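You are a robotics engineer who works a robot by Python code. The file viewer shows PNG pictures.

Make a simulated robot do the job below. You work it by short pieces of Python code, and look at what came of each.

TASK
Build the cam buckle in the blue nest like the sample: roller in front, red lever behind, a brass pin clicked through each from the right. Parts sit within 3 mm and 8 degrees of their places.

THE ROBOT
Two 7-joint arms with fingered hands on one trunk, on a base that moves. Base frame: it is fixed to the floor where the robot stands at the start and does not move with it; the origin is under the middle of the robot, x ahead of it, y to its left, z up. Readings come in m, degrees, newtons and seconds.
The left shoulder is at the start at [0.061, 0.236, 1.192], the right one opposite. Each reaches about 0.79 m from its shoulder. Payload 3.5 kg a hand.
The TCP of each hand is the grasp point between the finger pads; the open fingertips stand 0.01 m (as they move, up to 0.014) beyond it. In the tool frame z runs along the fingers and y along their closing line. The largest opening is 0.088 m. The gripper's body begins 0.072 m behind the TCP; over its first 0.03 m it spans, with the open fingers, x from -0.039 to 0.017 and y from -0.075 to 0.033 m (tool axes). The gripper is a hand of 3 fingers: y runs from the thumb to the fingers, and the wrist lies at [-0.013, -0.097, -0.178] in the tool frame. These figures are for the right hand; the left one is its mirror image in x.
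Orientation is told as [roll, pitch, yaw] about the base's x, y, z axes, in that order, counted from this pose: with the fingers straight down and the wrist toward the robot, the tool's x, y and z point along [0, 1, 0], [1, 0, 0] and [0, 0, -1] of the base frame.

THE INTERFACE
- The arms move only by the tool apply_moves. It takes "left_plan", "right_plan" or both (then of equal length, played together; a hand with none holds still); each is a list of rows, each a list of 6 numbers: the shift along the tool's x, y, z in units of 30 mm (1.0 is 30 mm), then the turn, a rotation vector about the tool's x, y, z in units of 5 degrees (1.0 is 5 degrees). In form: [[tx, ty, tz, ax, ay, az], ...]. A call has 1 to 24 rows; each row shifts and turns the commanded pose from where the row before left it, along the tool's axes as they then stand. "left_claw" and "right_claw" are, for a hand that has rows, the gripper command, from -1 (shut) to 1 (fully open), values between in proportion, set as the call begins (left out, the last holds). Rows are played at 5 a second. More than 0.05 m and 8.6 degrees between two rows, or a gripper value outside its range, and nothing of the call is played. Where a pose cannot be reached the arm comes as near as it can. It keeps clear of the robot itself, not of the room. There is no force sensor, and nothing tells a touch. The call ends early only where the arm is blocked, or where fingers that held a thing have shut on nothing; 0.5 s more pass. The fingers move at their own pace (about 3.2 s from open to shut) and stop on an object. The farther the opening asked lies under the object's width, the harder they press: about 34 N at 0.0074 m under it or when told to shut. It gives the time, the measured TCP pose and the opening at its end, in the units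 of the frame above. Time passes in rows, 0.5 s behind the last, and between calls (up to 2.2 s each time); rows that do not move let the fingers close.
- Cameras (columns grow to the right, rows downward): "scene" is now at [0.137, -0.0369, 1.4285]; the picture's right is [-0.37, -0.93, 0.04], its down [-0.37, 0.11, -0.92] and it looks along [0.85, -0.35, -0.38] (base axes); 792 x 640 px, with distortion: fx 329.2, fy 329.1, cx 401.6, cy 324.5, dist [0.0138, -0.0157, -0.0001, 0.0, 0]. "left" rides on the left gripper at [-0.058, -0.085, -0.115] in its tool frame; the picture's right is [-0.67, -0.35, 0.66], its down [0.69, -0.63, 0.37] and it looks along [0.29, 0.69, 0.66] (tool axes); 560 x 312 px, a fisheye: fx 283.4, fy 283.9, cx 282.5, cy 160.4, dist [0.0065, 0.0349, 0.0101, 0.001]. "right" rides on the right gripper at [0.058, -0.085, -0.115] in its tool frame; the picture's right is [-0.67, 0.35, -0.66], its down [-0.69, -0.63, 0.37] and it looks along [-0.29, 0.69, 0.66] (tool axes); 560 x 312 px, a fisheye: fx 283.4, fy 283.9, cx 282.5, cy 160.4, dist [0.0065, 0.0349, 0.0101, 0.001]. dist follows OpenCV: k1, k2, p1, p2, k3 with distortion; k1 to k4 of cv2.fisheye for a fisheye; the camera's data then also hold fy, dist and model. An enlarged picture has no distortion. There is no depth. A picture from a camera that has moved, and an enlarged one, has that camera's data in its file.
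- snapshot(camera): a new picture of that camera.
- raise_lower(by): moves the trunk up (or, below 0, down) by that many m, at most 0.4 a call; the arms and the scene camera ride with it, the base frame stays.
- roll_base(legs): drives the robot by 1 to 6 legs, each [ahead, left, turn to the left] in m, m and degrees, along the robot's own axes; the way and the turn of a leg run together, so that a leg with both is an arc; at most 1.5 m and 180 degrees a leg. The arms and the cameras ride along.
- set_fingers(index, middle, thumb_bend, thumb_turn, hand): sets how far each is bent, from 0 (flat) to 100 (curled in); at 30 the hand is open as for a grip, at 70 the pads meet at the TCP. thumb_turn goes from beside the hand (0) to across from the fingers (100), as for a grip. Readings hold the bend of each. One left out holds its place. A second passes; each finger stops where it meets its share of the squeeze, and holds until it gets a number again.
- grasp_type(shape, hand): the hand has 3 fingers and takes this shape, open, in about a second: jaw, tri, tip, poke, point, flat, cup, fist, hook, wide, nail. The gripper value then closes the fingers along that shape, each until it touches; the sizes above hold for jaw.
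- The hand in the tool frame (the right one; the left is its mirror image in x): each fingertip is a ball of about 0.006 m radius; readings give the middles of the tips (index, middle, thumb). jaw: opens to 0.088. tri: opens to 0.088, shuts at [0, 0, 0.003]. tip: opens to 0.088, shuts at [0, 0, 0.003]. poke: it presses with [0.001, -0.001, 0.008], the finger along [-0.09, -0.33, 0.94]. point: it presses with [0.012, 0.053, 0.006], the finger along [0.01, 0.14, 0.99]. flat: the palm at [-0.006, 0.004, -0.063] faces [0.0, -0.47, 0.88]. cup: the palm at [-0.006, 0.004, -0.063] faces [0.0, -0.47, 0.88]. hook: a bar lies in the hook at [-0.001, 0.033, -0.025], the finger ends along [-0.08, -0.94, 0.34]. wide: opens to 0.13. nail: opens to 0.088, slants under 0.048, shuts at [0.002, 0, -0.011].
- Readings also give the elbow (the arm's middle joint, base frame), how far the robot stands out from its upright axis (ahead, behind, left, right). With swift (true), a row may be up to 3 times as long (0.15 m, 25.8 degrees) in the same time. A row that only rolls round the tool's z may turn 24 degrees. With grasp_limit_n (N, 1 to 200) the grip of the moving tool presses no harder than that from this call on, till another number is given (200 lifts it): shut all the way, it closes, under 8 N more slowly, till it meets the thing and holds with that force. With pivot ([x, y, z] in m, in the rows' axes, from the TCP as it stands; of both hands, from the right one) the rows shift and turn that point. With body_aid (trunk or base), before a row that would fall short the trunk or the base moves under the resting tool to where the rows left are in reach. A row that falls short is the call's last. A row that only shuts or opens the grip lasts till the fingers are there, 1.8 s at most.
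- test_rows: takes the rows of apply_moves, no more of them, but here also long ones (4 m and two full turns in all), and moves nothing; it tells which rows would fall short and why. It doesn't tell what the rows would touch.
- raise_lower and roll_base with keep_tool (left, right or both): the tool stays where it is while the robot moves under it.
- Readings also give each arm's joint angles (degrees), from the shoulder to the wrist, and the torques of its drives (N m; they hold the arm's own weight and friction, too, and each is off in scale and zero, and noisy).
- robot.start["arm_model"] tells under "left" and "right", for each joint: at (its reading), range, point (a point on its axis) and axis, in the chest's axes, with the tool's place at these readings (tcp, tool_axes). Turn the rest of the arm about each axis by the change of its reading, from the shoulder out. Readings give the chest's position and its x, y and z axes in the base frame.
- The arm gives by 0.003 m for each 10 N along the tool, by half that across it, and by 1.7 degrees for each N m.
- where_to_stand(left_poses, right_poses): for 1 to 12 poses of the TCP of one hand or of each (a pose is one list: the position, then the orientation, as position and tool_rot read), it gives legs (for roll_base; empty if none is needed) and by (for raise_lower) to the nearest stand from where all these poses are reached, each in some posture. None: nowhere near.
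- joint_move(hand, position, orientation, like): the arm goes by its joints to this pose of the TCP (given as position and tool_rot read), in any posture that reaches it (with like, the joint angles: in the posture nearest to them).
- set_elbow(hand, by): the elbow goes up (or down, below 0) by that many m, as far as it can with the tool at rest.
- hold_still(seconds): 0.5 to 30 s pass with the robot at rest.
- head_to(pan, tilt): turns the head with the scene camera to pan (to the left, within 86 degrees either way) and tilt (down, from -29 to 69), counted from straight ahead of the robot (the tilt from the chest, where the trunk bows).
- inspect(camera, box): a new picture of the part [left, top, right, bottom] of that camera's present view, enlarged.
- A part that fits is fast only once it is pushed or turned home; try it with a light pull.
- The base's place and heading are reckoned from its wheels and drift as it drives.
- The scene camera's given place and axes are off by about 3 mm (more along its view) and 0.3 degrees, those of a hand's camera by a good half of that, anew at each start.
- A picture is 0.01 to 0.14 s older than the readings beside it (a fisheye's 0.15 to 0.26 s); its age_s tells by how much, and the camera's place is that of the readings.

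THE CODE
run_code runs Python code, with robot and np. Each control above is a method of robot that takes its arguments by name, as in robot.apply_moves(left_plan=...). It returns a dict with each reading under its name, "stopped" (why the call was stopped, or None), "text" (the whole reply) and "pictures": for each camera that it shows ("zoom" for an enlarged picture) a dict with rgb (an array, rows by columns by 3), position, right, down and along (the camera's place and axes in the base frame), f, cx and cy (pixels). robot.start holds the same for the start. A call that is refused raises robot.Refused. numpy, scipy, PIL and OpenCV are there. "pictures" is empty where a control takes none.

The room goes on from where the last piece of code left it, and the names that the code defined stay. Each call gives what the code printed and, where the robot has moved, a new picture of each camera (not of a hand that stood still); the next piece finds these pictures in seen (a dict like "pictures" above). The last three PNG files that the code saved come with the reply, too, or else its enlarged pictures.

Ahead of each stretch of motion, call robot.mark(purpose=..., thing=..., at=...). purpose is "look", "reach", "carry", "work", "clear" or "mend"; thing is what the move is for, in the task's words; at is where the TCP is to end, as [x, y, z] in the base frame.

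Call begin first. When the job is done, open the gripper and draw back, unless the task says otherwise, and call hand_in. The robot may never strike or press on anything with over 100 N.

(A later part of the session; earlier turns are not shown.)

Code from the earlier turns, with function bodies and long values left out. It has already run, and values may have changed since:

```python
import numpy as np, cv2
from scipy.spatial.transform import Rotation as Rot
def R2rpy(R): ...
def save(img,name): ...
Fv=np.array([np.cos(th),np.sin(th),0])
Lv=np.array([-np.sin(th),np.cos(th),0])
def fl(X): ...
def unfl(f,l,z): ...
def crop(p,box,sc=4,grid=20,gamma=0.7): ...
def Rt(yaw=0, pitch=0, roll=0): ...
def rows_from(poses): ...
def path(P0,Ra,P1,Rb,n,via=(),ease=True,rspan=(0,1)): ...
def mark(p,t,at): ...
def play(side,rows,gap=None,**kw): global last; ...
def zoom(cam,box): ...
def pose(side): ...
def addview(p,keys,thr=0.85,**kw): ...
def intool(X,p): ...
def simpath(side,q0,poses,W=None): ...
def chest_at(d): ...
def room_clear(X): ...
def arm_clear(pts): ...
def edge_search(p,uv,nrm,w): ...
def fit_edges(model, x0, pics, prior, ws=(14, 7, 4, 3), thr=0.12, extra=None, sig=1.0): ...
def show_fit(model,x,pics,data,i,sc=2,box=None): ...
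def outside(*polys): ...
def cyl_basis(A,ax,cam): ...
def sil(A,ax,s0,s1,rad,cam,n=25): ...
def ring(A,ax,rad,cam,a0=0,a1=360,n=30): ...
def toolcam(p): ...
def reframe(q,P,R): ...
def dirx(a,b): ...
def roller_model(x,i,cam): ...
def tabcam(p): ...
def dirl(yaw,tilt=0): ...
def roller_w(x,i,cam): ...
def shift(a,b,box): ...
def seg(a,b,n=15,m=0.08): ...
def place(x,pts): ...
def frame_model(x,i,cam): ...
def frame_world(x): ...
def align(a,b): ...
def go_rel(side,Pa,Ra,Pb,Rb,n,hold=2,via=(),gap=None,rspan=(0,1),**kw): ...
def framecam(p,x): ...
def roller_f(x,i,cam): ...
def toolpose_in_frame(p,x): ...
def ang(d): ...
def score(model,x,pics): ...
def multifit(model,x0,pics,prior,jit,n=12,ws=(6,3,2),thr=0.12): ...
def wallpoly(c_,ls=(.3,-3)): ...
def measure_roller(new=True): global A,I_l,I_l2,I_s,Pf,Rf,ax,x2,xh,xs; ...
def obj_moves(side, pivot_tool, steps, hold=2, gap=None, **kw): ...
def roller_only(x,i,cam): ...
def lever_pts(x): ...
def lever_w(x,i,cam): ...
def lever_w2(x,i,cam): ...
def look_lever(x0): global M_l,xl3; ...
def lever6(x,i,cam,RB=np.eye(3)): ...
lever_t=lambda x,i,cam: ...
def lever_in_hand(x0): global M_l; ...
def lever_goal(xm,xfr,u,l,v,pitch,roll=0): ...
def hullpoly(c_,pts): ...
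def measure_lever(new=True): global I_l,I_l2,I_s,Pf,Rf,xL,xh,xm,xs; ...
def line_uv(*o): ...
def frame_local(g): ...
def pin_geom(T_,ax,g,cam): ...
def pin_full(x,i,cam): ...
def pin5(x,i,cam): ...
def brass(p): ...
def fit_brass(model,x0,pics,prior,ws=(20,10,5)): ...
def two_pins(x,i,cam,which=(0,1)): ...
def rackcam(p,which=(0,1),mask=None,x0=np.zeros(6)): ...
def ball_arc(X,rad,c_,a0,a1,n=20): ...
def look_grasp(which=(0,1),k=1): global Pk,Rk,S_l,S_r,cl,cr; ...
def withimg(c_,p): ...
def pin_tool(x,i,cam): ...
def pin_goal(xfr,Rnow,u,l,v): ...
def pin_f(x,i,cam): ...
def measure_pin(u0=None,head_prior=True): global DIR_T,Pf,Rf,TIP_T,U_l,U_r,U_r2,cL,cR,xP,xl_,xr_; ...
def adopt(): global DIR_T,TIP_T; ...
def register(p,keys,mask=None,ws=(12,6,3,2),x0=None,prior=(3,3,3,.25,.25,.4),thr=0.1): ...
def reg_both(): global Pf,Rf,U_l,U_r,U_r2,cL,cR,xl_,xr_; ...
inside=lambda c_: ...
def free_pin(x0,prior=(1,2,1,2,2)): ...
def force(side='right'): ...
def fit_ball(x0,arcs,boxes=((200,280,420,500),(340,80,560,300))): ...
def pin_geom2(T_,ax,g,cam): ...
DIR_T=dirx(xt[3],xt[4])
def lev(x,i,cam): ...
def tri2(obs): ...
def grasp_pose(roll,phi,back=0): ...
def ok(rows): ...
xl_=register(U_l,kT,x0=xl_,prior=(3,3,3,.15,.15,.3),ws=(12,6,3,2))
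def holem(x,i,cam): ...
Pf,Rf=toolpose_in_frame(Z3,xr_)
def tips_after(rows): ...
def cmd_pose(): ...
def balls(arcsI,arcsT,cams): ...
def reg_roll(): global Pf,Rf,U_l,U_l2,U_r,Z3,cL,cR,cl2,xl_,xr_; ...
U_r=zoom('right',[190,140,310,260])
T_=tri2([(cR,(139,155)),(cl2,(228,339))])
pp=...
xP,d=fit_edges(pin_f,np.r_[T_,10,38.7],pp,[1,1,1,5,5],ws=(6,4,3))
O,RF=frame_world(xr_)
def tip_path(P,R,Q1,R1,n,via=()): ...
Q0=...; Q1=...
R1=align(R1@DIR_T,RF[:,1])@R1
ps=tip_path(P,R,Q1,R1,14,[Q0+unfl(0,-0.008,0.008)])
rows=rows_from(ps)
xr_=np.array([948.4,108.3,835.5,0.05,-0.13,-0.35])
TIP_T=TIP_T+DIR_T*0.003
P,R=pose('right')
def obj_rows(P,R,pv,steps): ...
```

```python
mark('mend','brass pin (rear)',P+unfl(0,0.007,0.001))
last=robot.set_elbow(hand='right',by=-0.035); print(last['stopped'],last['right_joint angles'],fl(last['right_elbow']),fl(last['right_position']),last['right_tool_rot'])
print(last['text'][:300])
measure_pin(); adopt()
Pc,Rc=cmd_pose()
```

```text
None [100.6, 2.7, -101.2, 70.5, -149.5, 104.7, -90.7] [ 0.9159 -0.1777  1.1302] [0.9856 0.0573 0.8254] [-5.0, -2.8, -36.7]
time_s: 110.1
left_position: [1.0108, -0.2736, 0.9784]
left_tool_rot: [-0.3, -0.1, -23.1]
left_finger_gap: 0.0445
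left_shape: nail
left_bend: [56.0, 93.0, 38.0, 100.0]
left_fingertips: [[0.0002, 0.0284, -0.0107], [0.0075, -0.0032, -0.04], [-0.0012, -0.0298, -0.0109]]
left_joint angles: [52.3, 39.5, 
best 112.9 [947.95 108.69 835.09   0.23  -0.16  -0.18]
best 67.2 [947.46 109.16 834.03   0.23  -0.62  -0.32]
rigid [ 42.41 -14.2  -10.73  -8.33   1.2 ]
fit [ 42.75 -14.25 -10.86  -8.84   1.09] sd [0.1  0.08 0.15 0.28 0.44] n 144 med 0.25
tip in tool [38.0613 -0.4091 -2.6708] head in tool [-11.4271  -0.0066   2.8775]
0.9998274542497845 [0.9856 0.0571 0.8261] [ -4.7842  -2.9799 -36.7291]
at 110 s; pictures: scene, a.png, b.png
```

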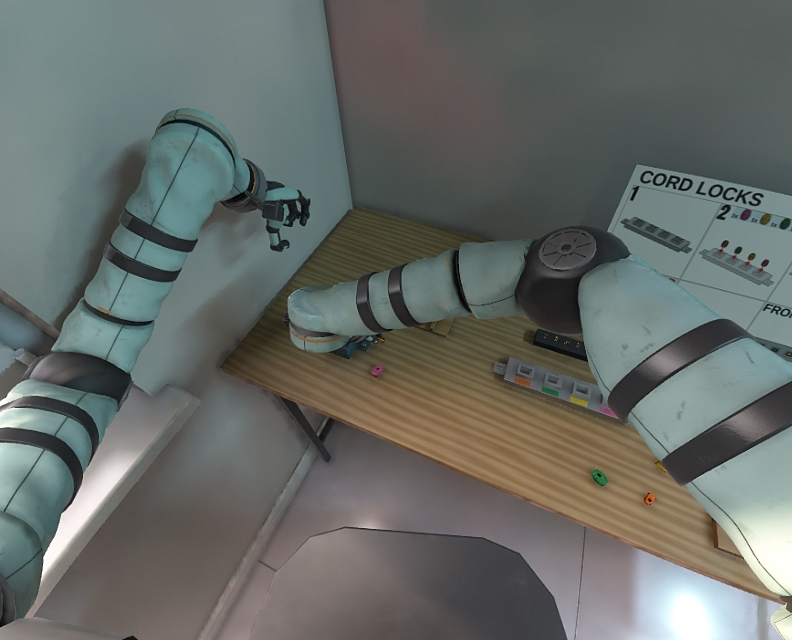

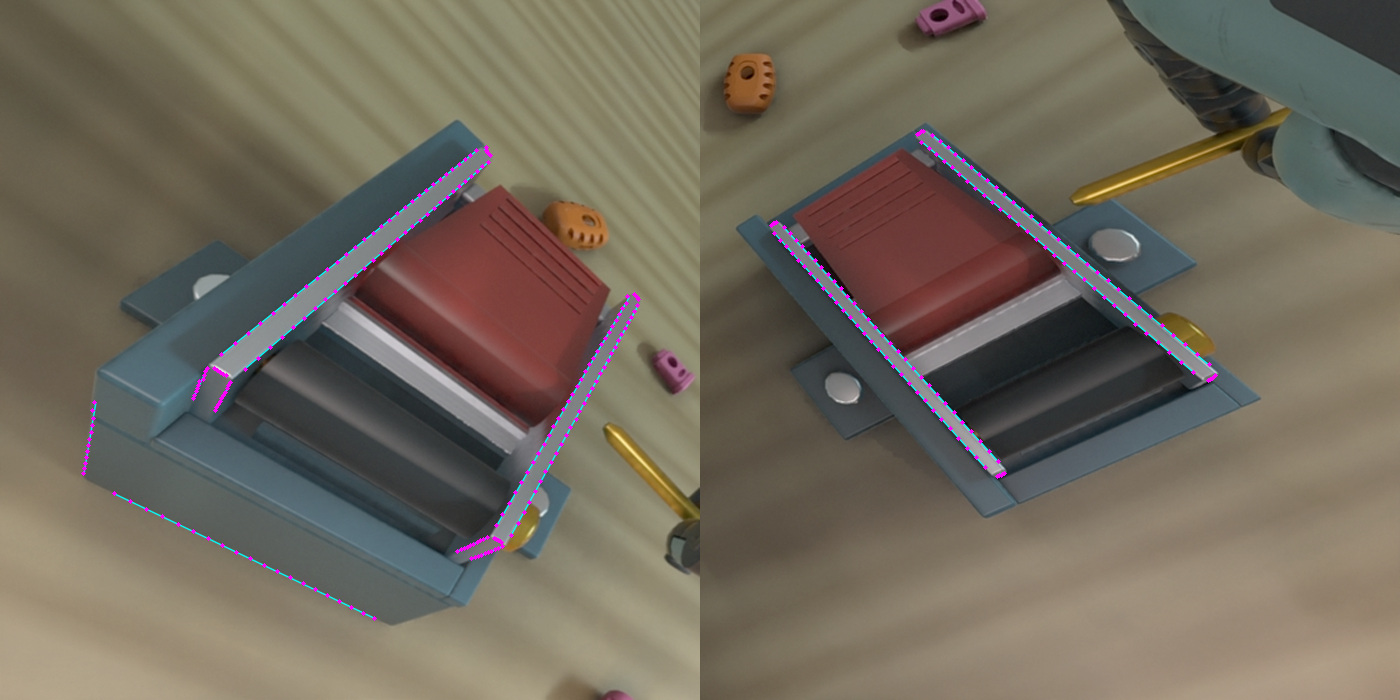

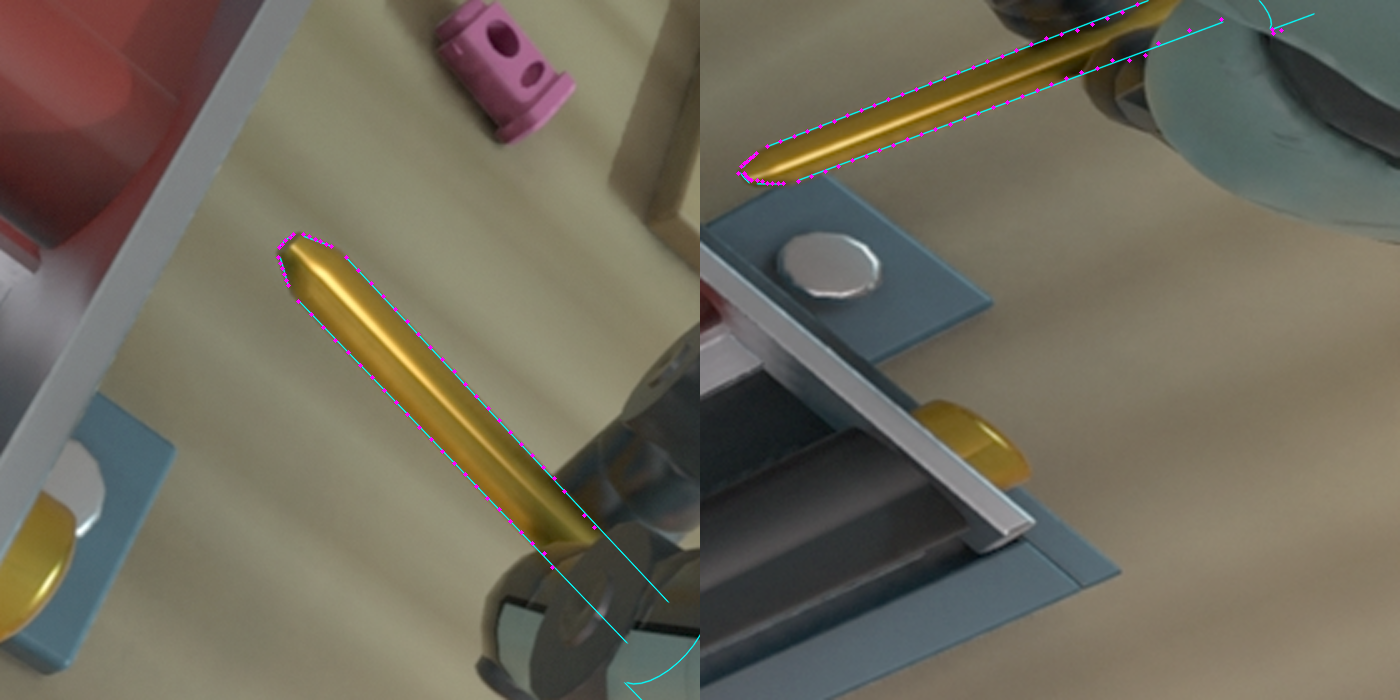

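```python
def mp():
    global xr_,xl_
    xr_=np.r_[xr_[:3],0.05,-0.13,-0.33]; xl_=np.r_[xl_[:3],0.05,-0.28,-0.4]; measure_pin()
st=[(5,37.15-xP[0],-7.2-xP[1],-9.9-xP[2],-xP[3],2.0,-xP[4])]
P,R=pose('right'); print(ok(obj_rows(P,R,TIP_T,st)),ok(obj_rows(P,R,TIP_T,st+[(15,0,45,0,0,0,0)])))
mark('mend','brass pin (rear)',P+unfl(0,0.007,0.0017))
obj_moves('right',TIP_T,st)
mp()
```

```text
ok ok
t 111.6 stopped None | pose [0.9852 0.0621 0.8281] [-6.04 -1.12 -0.88] | read [0.9851 0.0622 0.8272] [-6.2, -1.2, -27.9]
  gap 0.0 bend [68.0, 100.0, 69.0, 100.0] tips [[0.002, 0.0055, 0.0042], [-0.0078, -0.0013, -0.0488], [0.0005, -0.0074, 0.0019]]
  q [102.2, 4.5, -102.5, 73.2, -146.2, 97.4, -93.7] tau [14.51, 3.93, 4.76, -1.02, -0.27, 0.26, 0.0] elbow [ 0.9205 -0.1874  1.1406] chest [0.4187, -0.4029, 1.1421]
best 103.6 [948.39 108.84 836.04   0.02  -0.11  -0.28]
best 65.2 [947.71 108.35 833.69   0.09  -0.36  -0.33]
rigid [37.03 -8.45 -9.37 -0.12  0.33]
fit [37.08 -8.39 -9.18 -0.19  0.63] sd [0.09 0.07 0.15 0.24 0.39] n 144 med 0.26
tip in tool [38.1015 -0.3589 -2.8698] head in tool [-11.3574  -0.0174   2.9389]
at 112 s; pictures: scene, right, a.png, b.png
```

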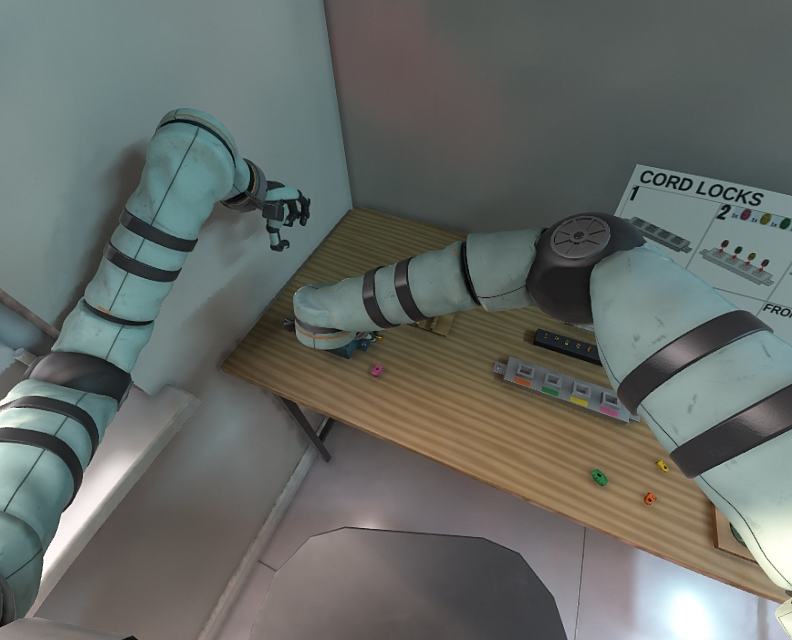

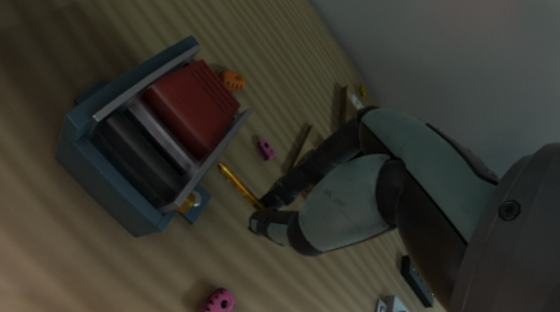

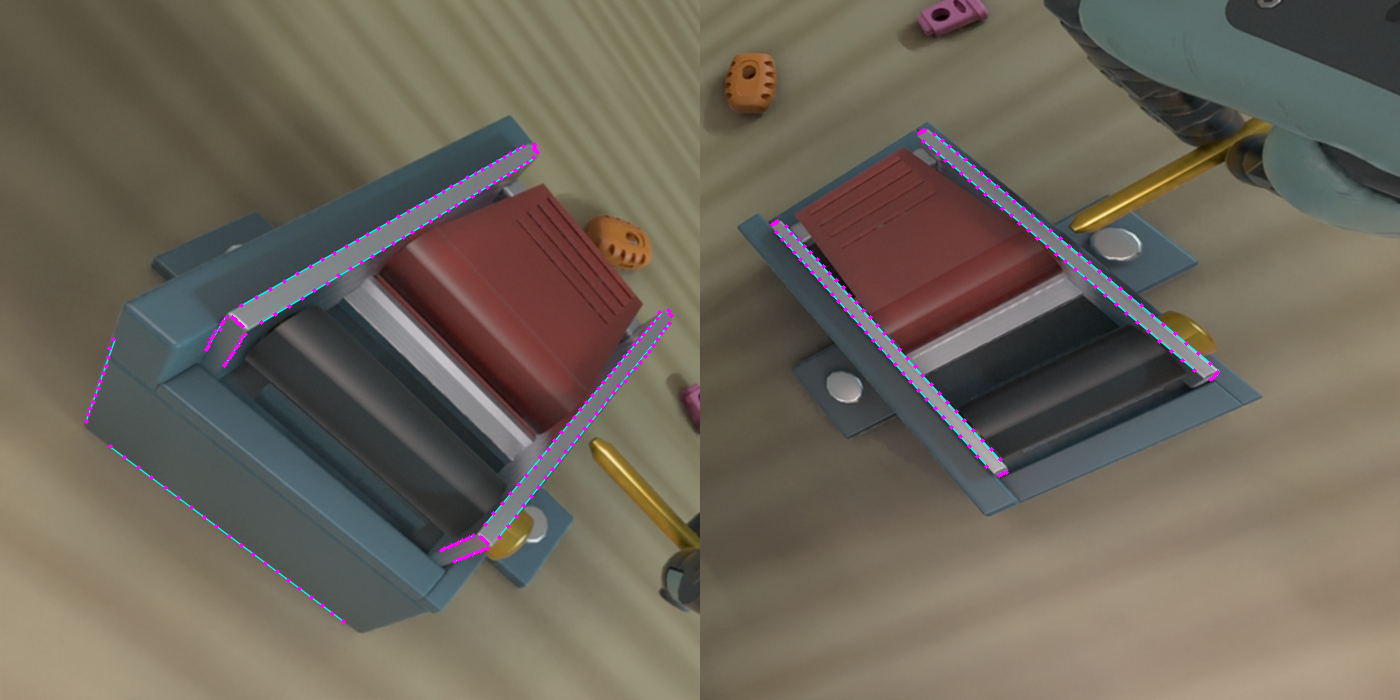

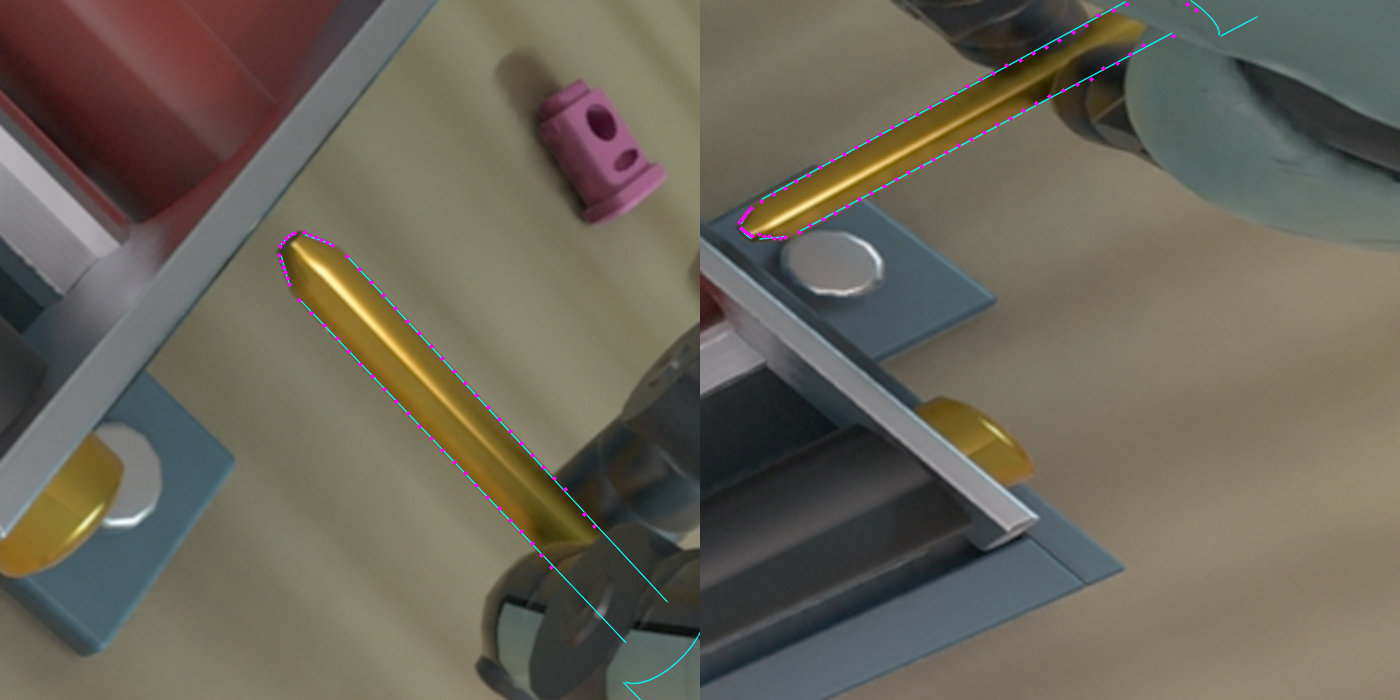

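```python
adopt(); tau0=np.array(last['right_joint torques'])
P,R=pose('right'); mark('work','brass pin (rear)',P+unfl(0,0.028,-0.0007))
obj_moves('right',TIP_T,[(1,0.1,2.5,-0.7,0,0,0),(3,0,5,0,0,0,0)])
force(); mp()
K0=zoom('right',[215,155,285,225]); K1=zoom('scene',[355,322,395,352]); save(np.hstack([K0['rgb'],cv2.resize(K1['rgb'],(693,560))]),'c.png')
```

```text
t 112.8 stopped None | pose [0.9856 0.0708 0.827 ] [-6.14 -1.11 -0.98] | read [0.9841 0.0712 0.8268] [-6.2, -1.2, -27.9]
  gap 0.0 bend [68.0, 100.0, 69.0, 100.0] tips [[0.002, 0.0055, 0.0042], [-0.0078, -0.0013, -0.0488], [0.0005, -0.0074, 0.0019]]
  q [102.2, 2.8, -102.3, 70.2, -145.6, 97.0, -94.9] tau [14.02, 4.69, 4.71, -0.62, -0.35, 0.15, 0.06] elbow [ 0.9146 -0.1783  1.1376] chest [0.4187, -0.4026, 1.1421]
force (f,l,z) [ 0.7  0.3 -1.1]
best 109.8 [948.58 108.69 835.1    0.33  -0.13  -0.3 ]
best 66.4 [947.83 108.57 833.51   0.08  -0.31  -0.36]
rigid [37.29  0.44 -9.42 -0.27  0.22]
fit [37.12 -0.35 -9.17  0.09  0.58] sd [0.14 0.14 0.23 0.38 0.64] n 98 med 0.16
tip in tool [37.2804 -0.5158 -3.0325] head in tool [-12.1381   0.1354   3.0852]
at 113 s; pictures: scene, right, a.png, b.png, c.png
```

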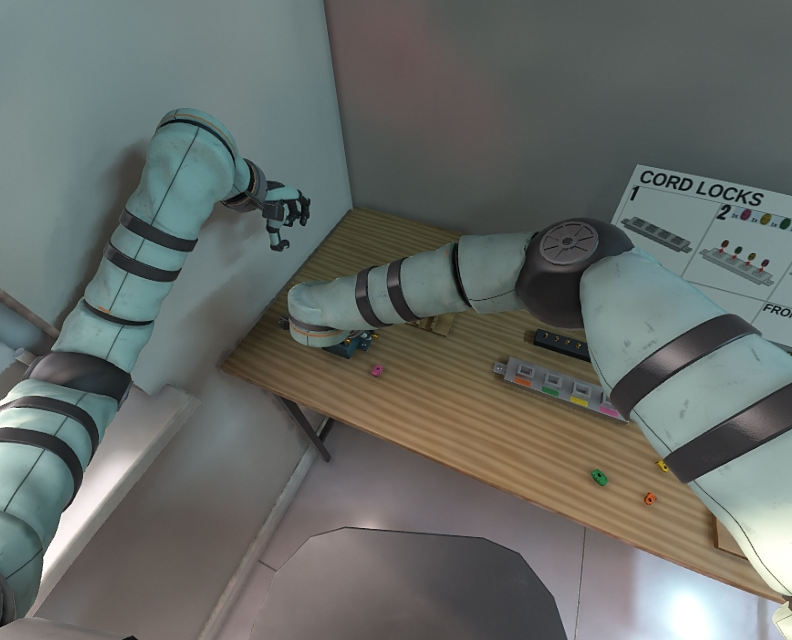

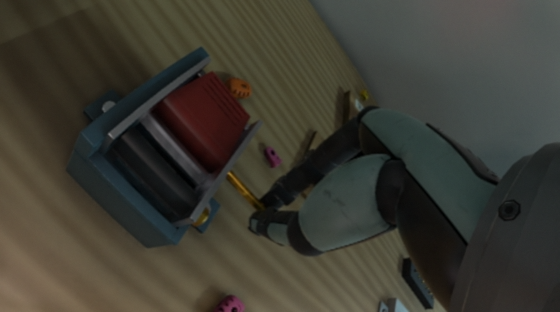

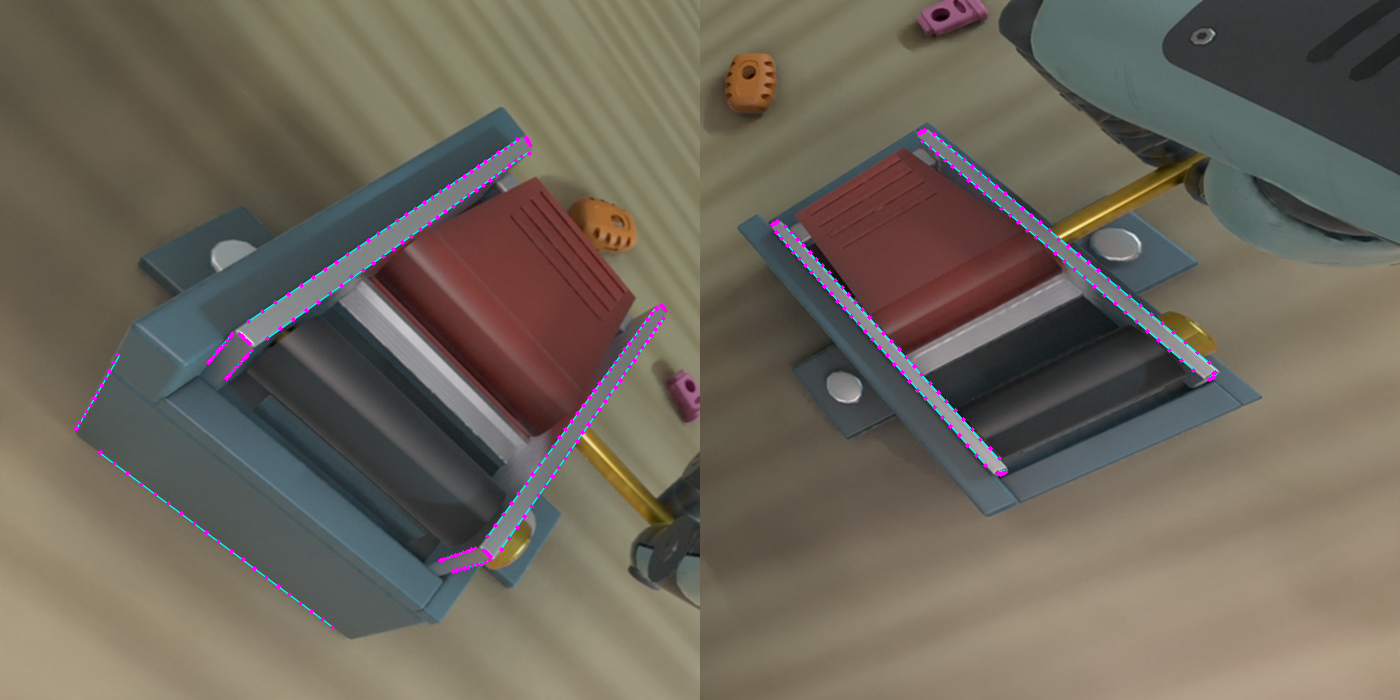

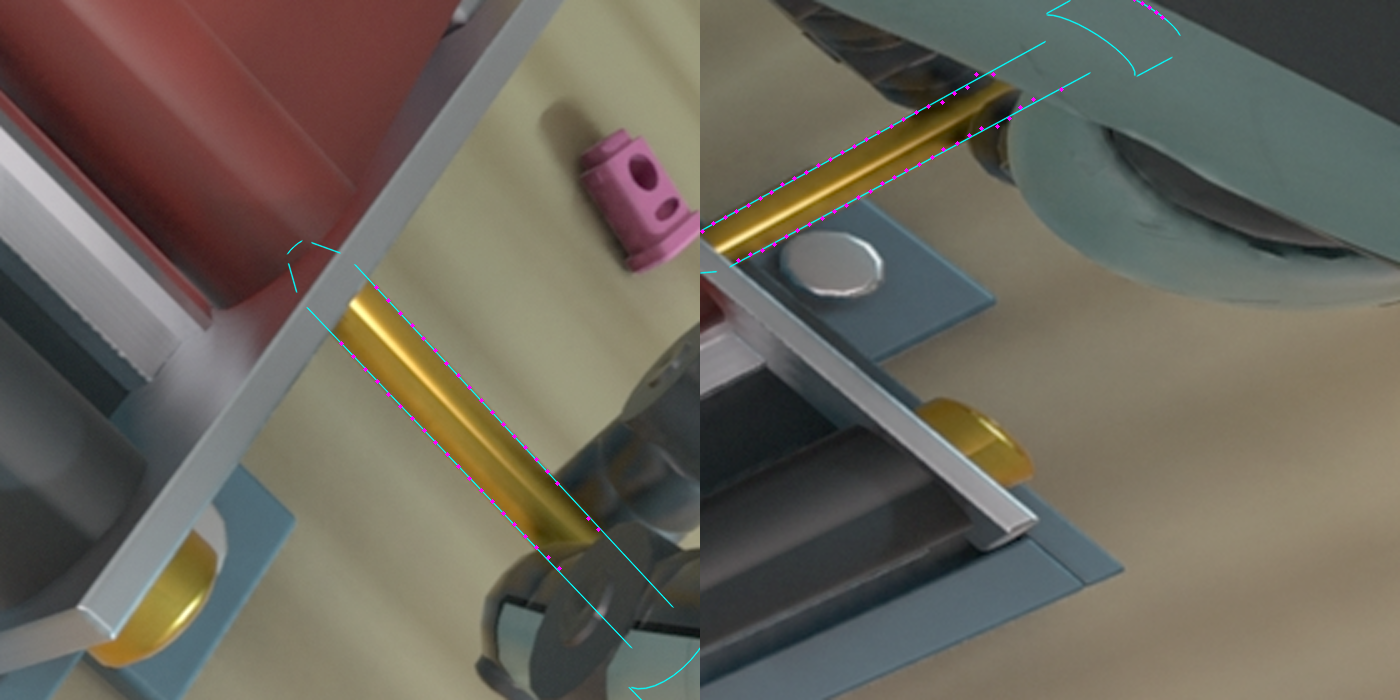

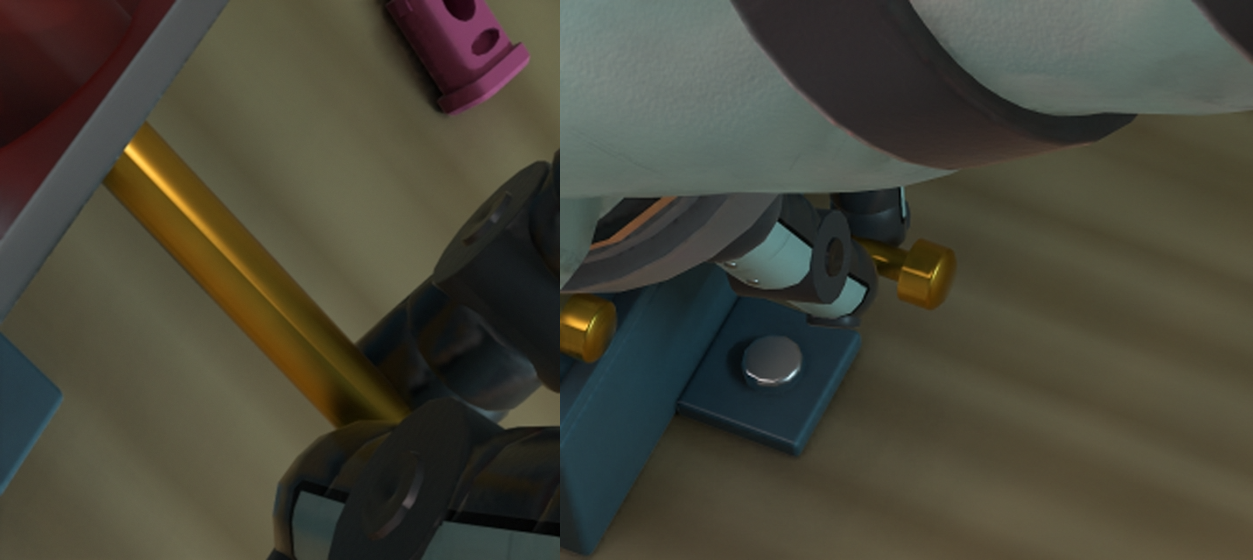

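```python
obj_moves('right',TIP_T,[(1,0,1.5,-0.4,0,0,0),(3,0,5.5,0,0,0,0)])
force(); mp()
K2=zoom('scene',[355,322,395,352]); save(np.hstack([cv2.resize(K1['rgb'],(693,560)),cv2.resize(K2['rgb'],(693,560))]),'c.png')
```

```text
t 114.1 stopped None | pose [0.9855 0.0765 0.8263] [-6.16 -1.03 -0.88] | read [0.9856 0.0757 0.8268] [-6.2, -1.2, -27.9]
  gap 0.0 bend [68.0, 100.0, 69.0, 100.0] tips [[0.002, 0.0055, 0.0042], [-0.0078, -0.0013, -0.0488], [0.0005, -0.0074, 0.0019]]
  q [102.1, 1.6, -102.2, 68.0, -145.2, 96.7, -95.7] tau [14.19, 4.84, 4.41, -0.67, -0.38, 0.19, 0.06] elbow [ 0.9122 -0.1718  1.1358] chest [0.4187, -0.4026, 1.1421]
force (f,l,z) [ 1.  0. -1.]
best 104.8 [948.17 108.57 834.91   0.45  -0.05  -0.2 ]
best 63.0 [947.63 108.56 833.69   0.09  -0.36  -0.33]
rigid [37.54  6.13 -9.93 -0.28  0.07]
fit [37.43  6.67 -9.67  0.41  1.05] sd [0.24 0.22 0.38 0.57 0.91] n 73 med 0.21
tip in tool [38.6013 -0.475  -3.188 ] head in tool [-10.7425   0.4564   3.4725]
at 114 s; pictures: scene, right, a.png, b.png, c.png
```

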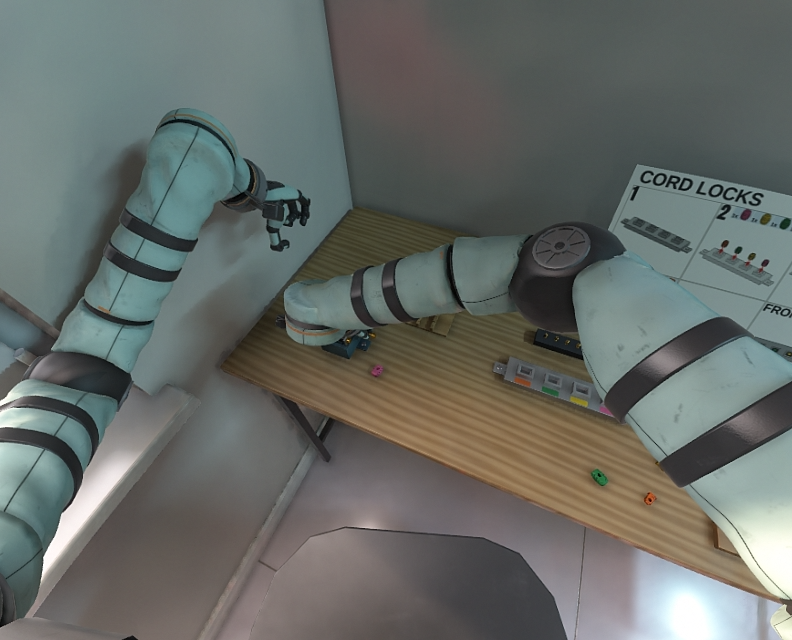

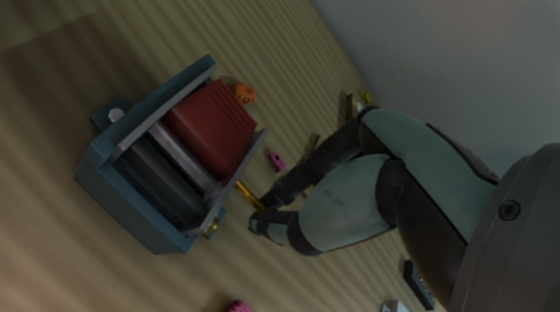

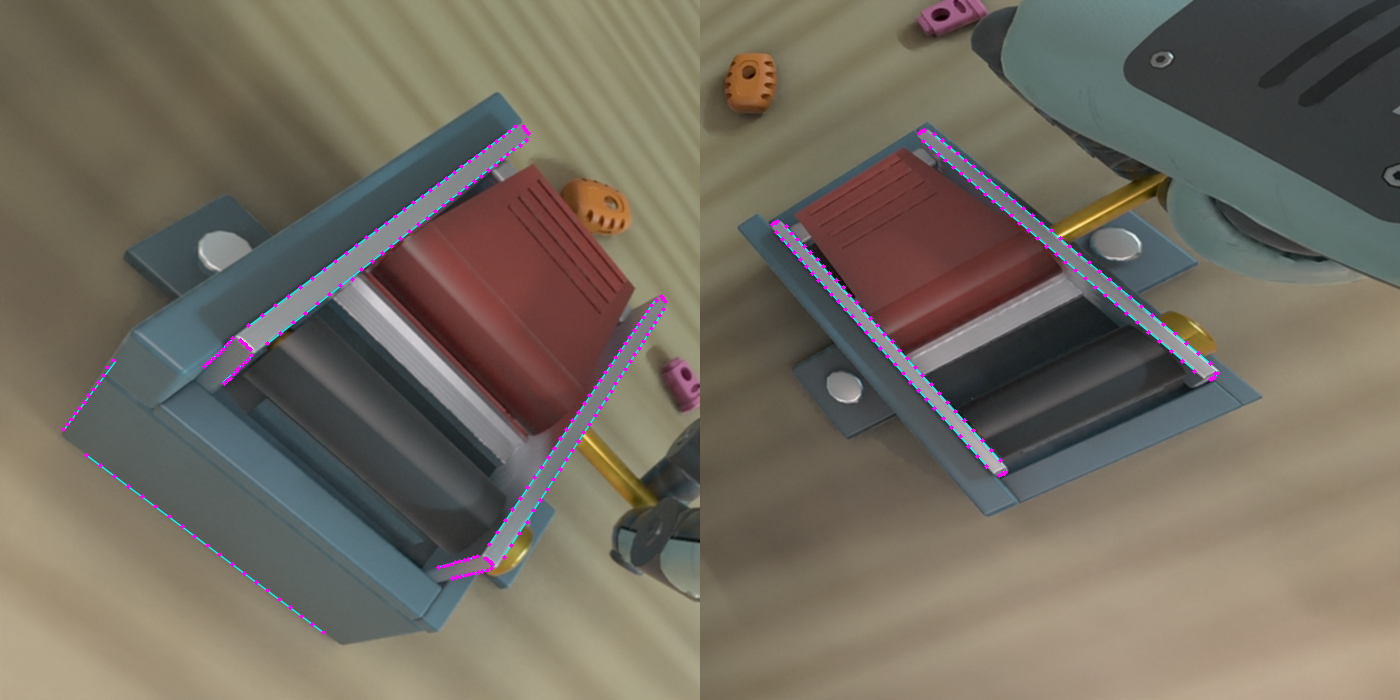

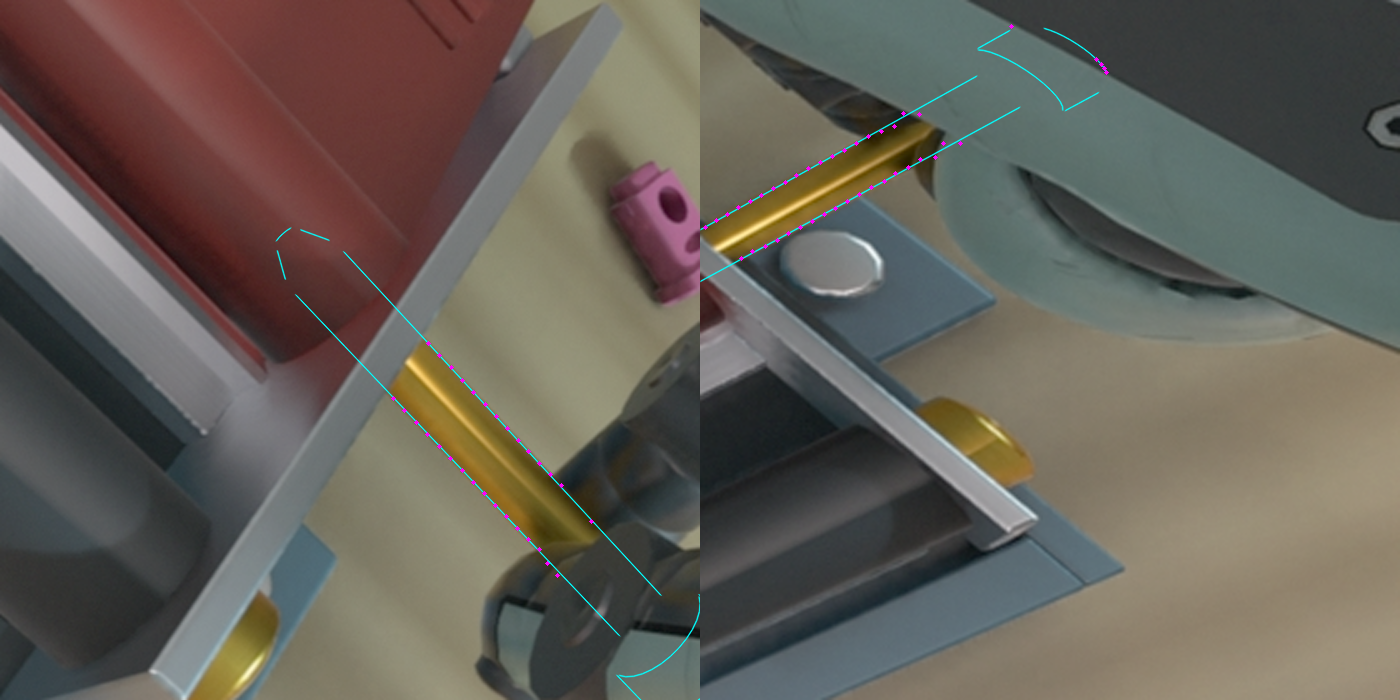

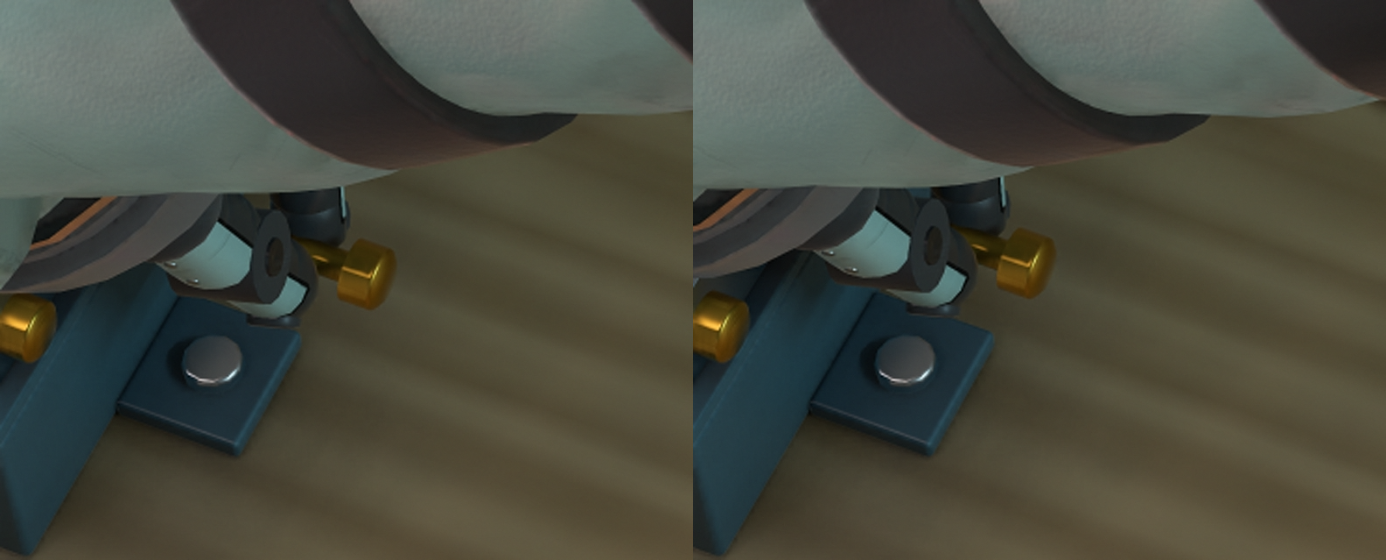

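```python
P,R=pose('right'); st=[(6,-0.3,16,0.1,0,0,0)]; print(ok(obj_rows(P,R,TIP_T,st)))
obj_moves('right',TIP_T,st)
force(); reg_both(); print('rigid tip',(Pf+Rf@TIP_T)*1e3)
K3=zoom('scene',[340,315,390,355]); save(np.hstack([cv2.resize(K3['rgb'],(866,700)),crop(U_r,(60,200,410,550),2,0)]),'c.png')
```

```text
ok
t 115.8 stopped None | pose [0.9848 0.0913 0.8261] [-6.05 -1.04 -1.  ] | read [0.9855 0.0929 0.8281] [-6.1, -1.1, -28.1]
  gap 0.0 bend [68.0, 100.0, 69.0, 100.0] tips [[0.002, 0.0055, 0.0042], [-0.0078, -0.0013, -0.0488], [0.0005, -0.0074, 0.0019]]
  q [101.9, -1.9, -101.8, 61.7, -144.0, 95.9, -98.3] tau [14.46, 4.18, 4.85, -0.62, -0.54, -0.25, 0.14] elbow [ 0.8985 -0.1603  1.1282] chest [0.4185, -0.4029, 1.1421]
force (f,l,z) [ 1.2  2.8 -1.8]
best 93.3 [947.07 107.33 834.5    0.22  -0.01  -0.25]
best 53.0 [947.47 108.71 833.6    0.09  -0.4   -0.31]
tool in frame [ 37.8198 -15.8983  -8.3078] pinch middle [ 38.1533 -16.4523 -10.5555]
rigid tip [37.9819 22.2897 -9.6253]
at 116 s; pictures: scene, right, a.png, c.png
```

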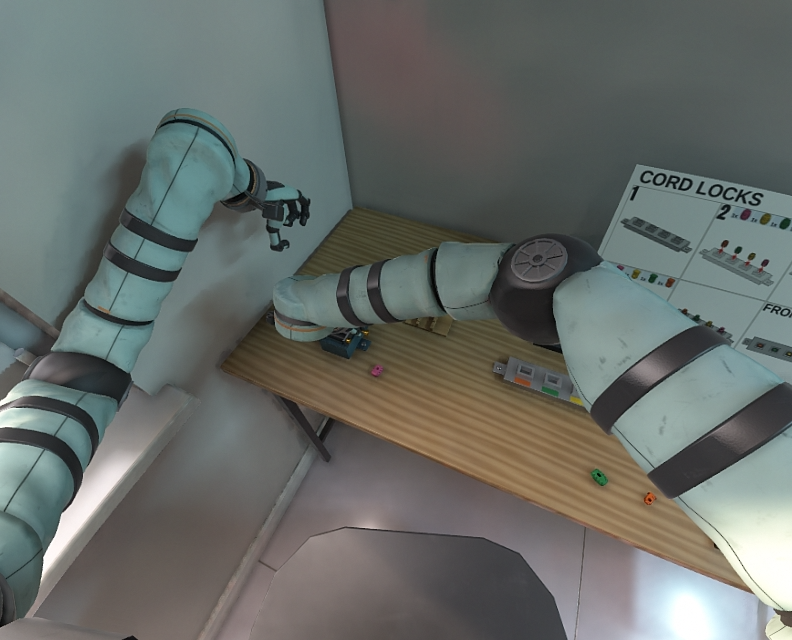

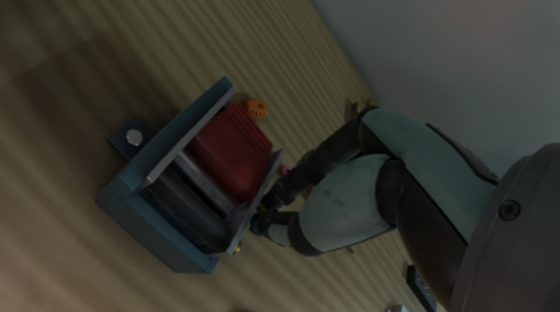

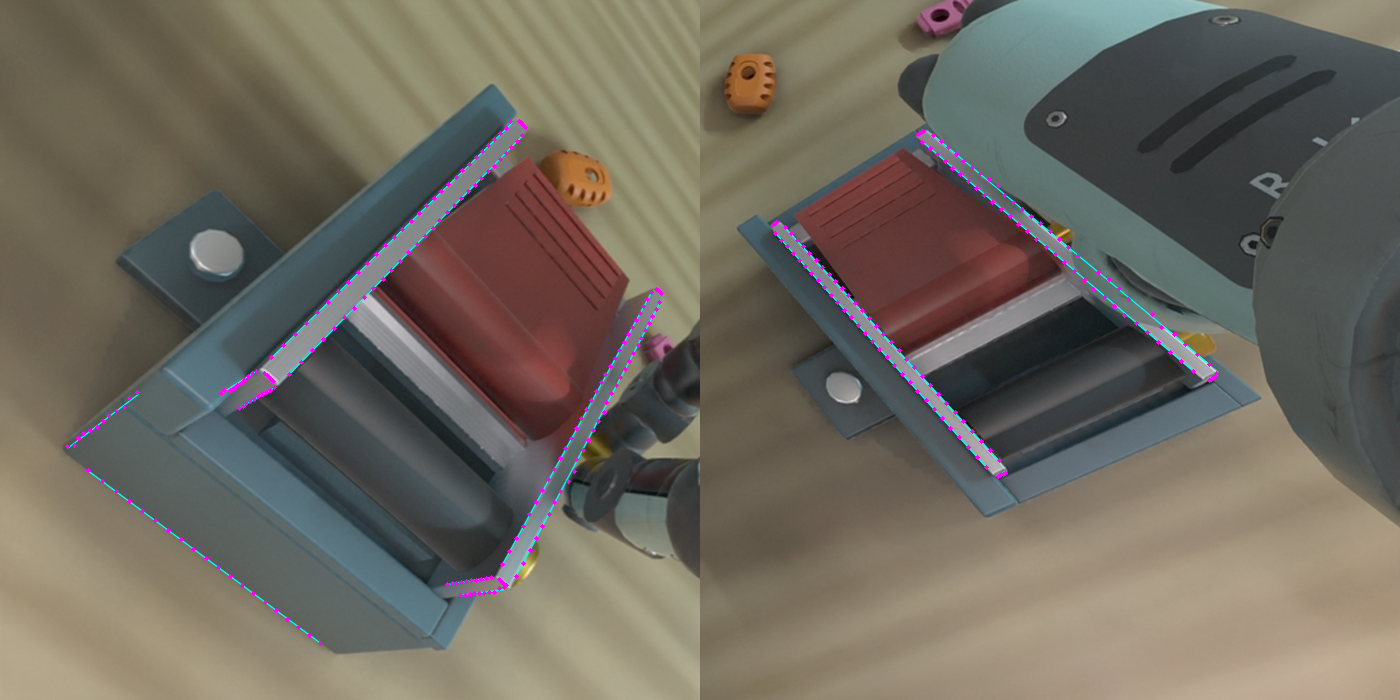

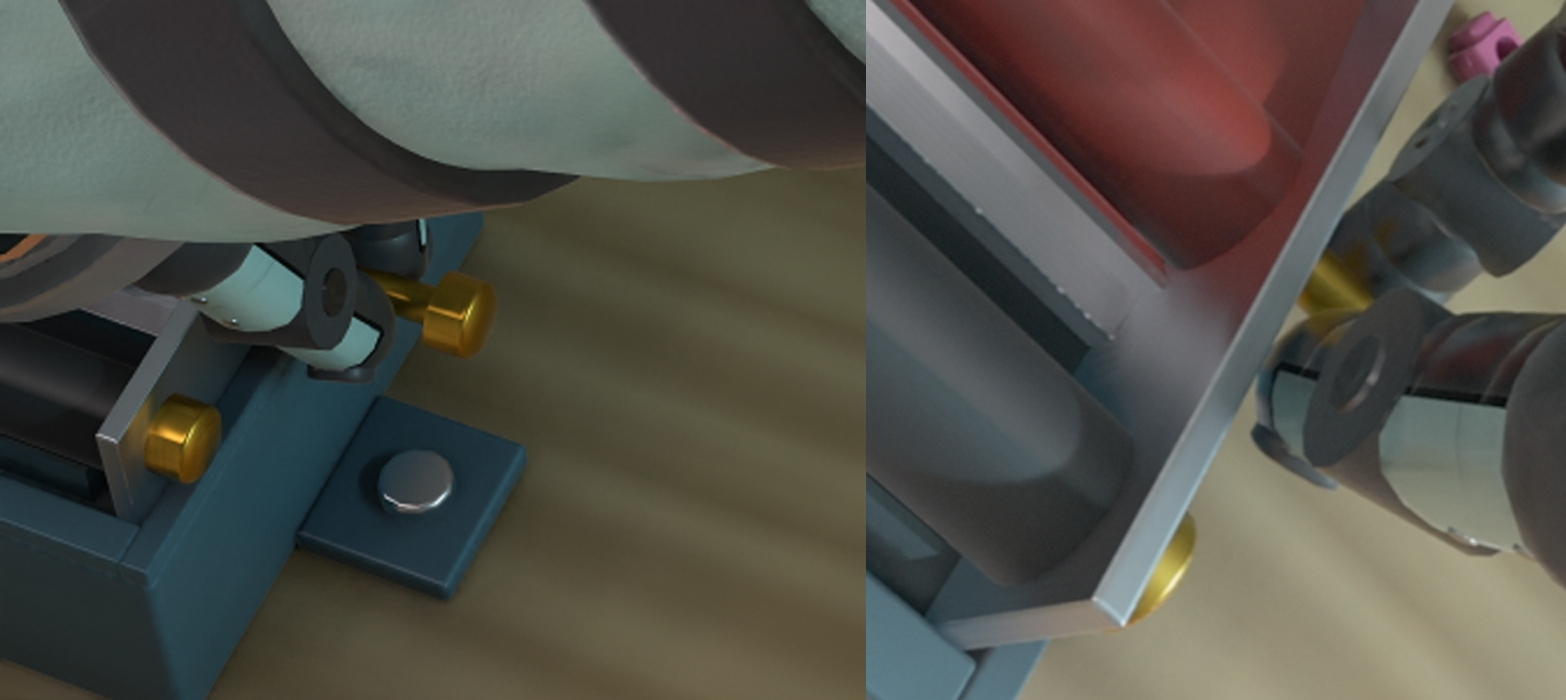

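```python
P,R=pose('right'); st=[(1,0,-1.0,0,0,0,0),(2,0,-0.6,0,0,0,0),(6,0.1,-28,-0.8,0,1.0,7.5)]
print(ok(obj_rows(P,R,np.zeros(3),st)),ok(obj_rows(P,R,np.zeros(3),st+[(12,0,42,0,0,0,0)])))
mark('reach','head of the rear brass pin',P+unfl(0,-0.028,-0.0008))
obj_moves('right',np.zeros(3),st,gap=0.016,hold=1)
reg_both()
x2p=free_pin(np.array([37.05,22.3,-9.8,0,0]),prior=(.3,2,.3,.7,.7)); print(x2p)
K3=zoom('scene',[340,315,390,355]); save(np.hstack([cv2.resize(K3['rgb'],(866,700)),crop(U_r,(60,200,410,550),2,0)]),'c.png')
```

```text
ok ok
t 118.0 stopped None | pose [0.9854 0.064  0.8263] [ 1.55 -0.05 -0.7 ] | read [0.9854 0.0648 0.826 ] [1.6, 0.0, -27.7]
  gap 0.0152 bend [62.0, 93.0, 63.0, 100.0] tips [[-0.0002, 0.0144, 0.0031], [-0.0061, -0.003, -0.0399], [0.0005, -0.0152, 0.0029]]
  q [101.6, 8.6, -102.9, 79.2, -147.2, 90.3, -83.6] tau [14.18, 3.53, 5.1, -0.66, -0.26, 0.25, 0.0] elbow [ 0.9341 -0.1982  1.1472] chest [0.419, -0.4033, 1.1428]
best 114.2 [948.98 106.84 834.89   0.24  -0.11  -0.25]
best 72.9 [948.52 108.28 833.29   0.05  -0.28  -0.37]
tool in frame [ 36.5354 -42.6957  -8.4586] pinch middle [ 36.8309 -42.9454 -10.7652]
fit [36.79 21.21 -9.58 -0.45  0.4 ] sd [0.22 0.05 0.35 0.3  0.49] n 132 med 0.25
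head end [ 36.3803 -31.3837  -9.955 ]
[36.7947 21.2133 -9.5835 -0.4514  0.4047]
at 118 s; pictures: scene, right, a.png, b.png, c.png
```

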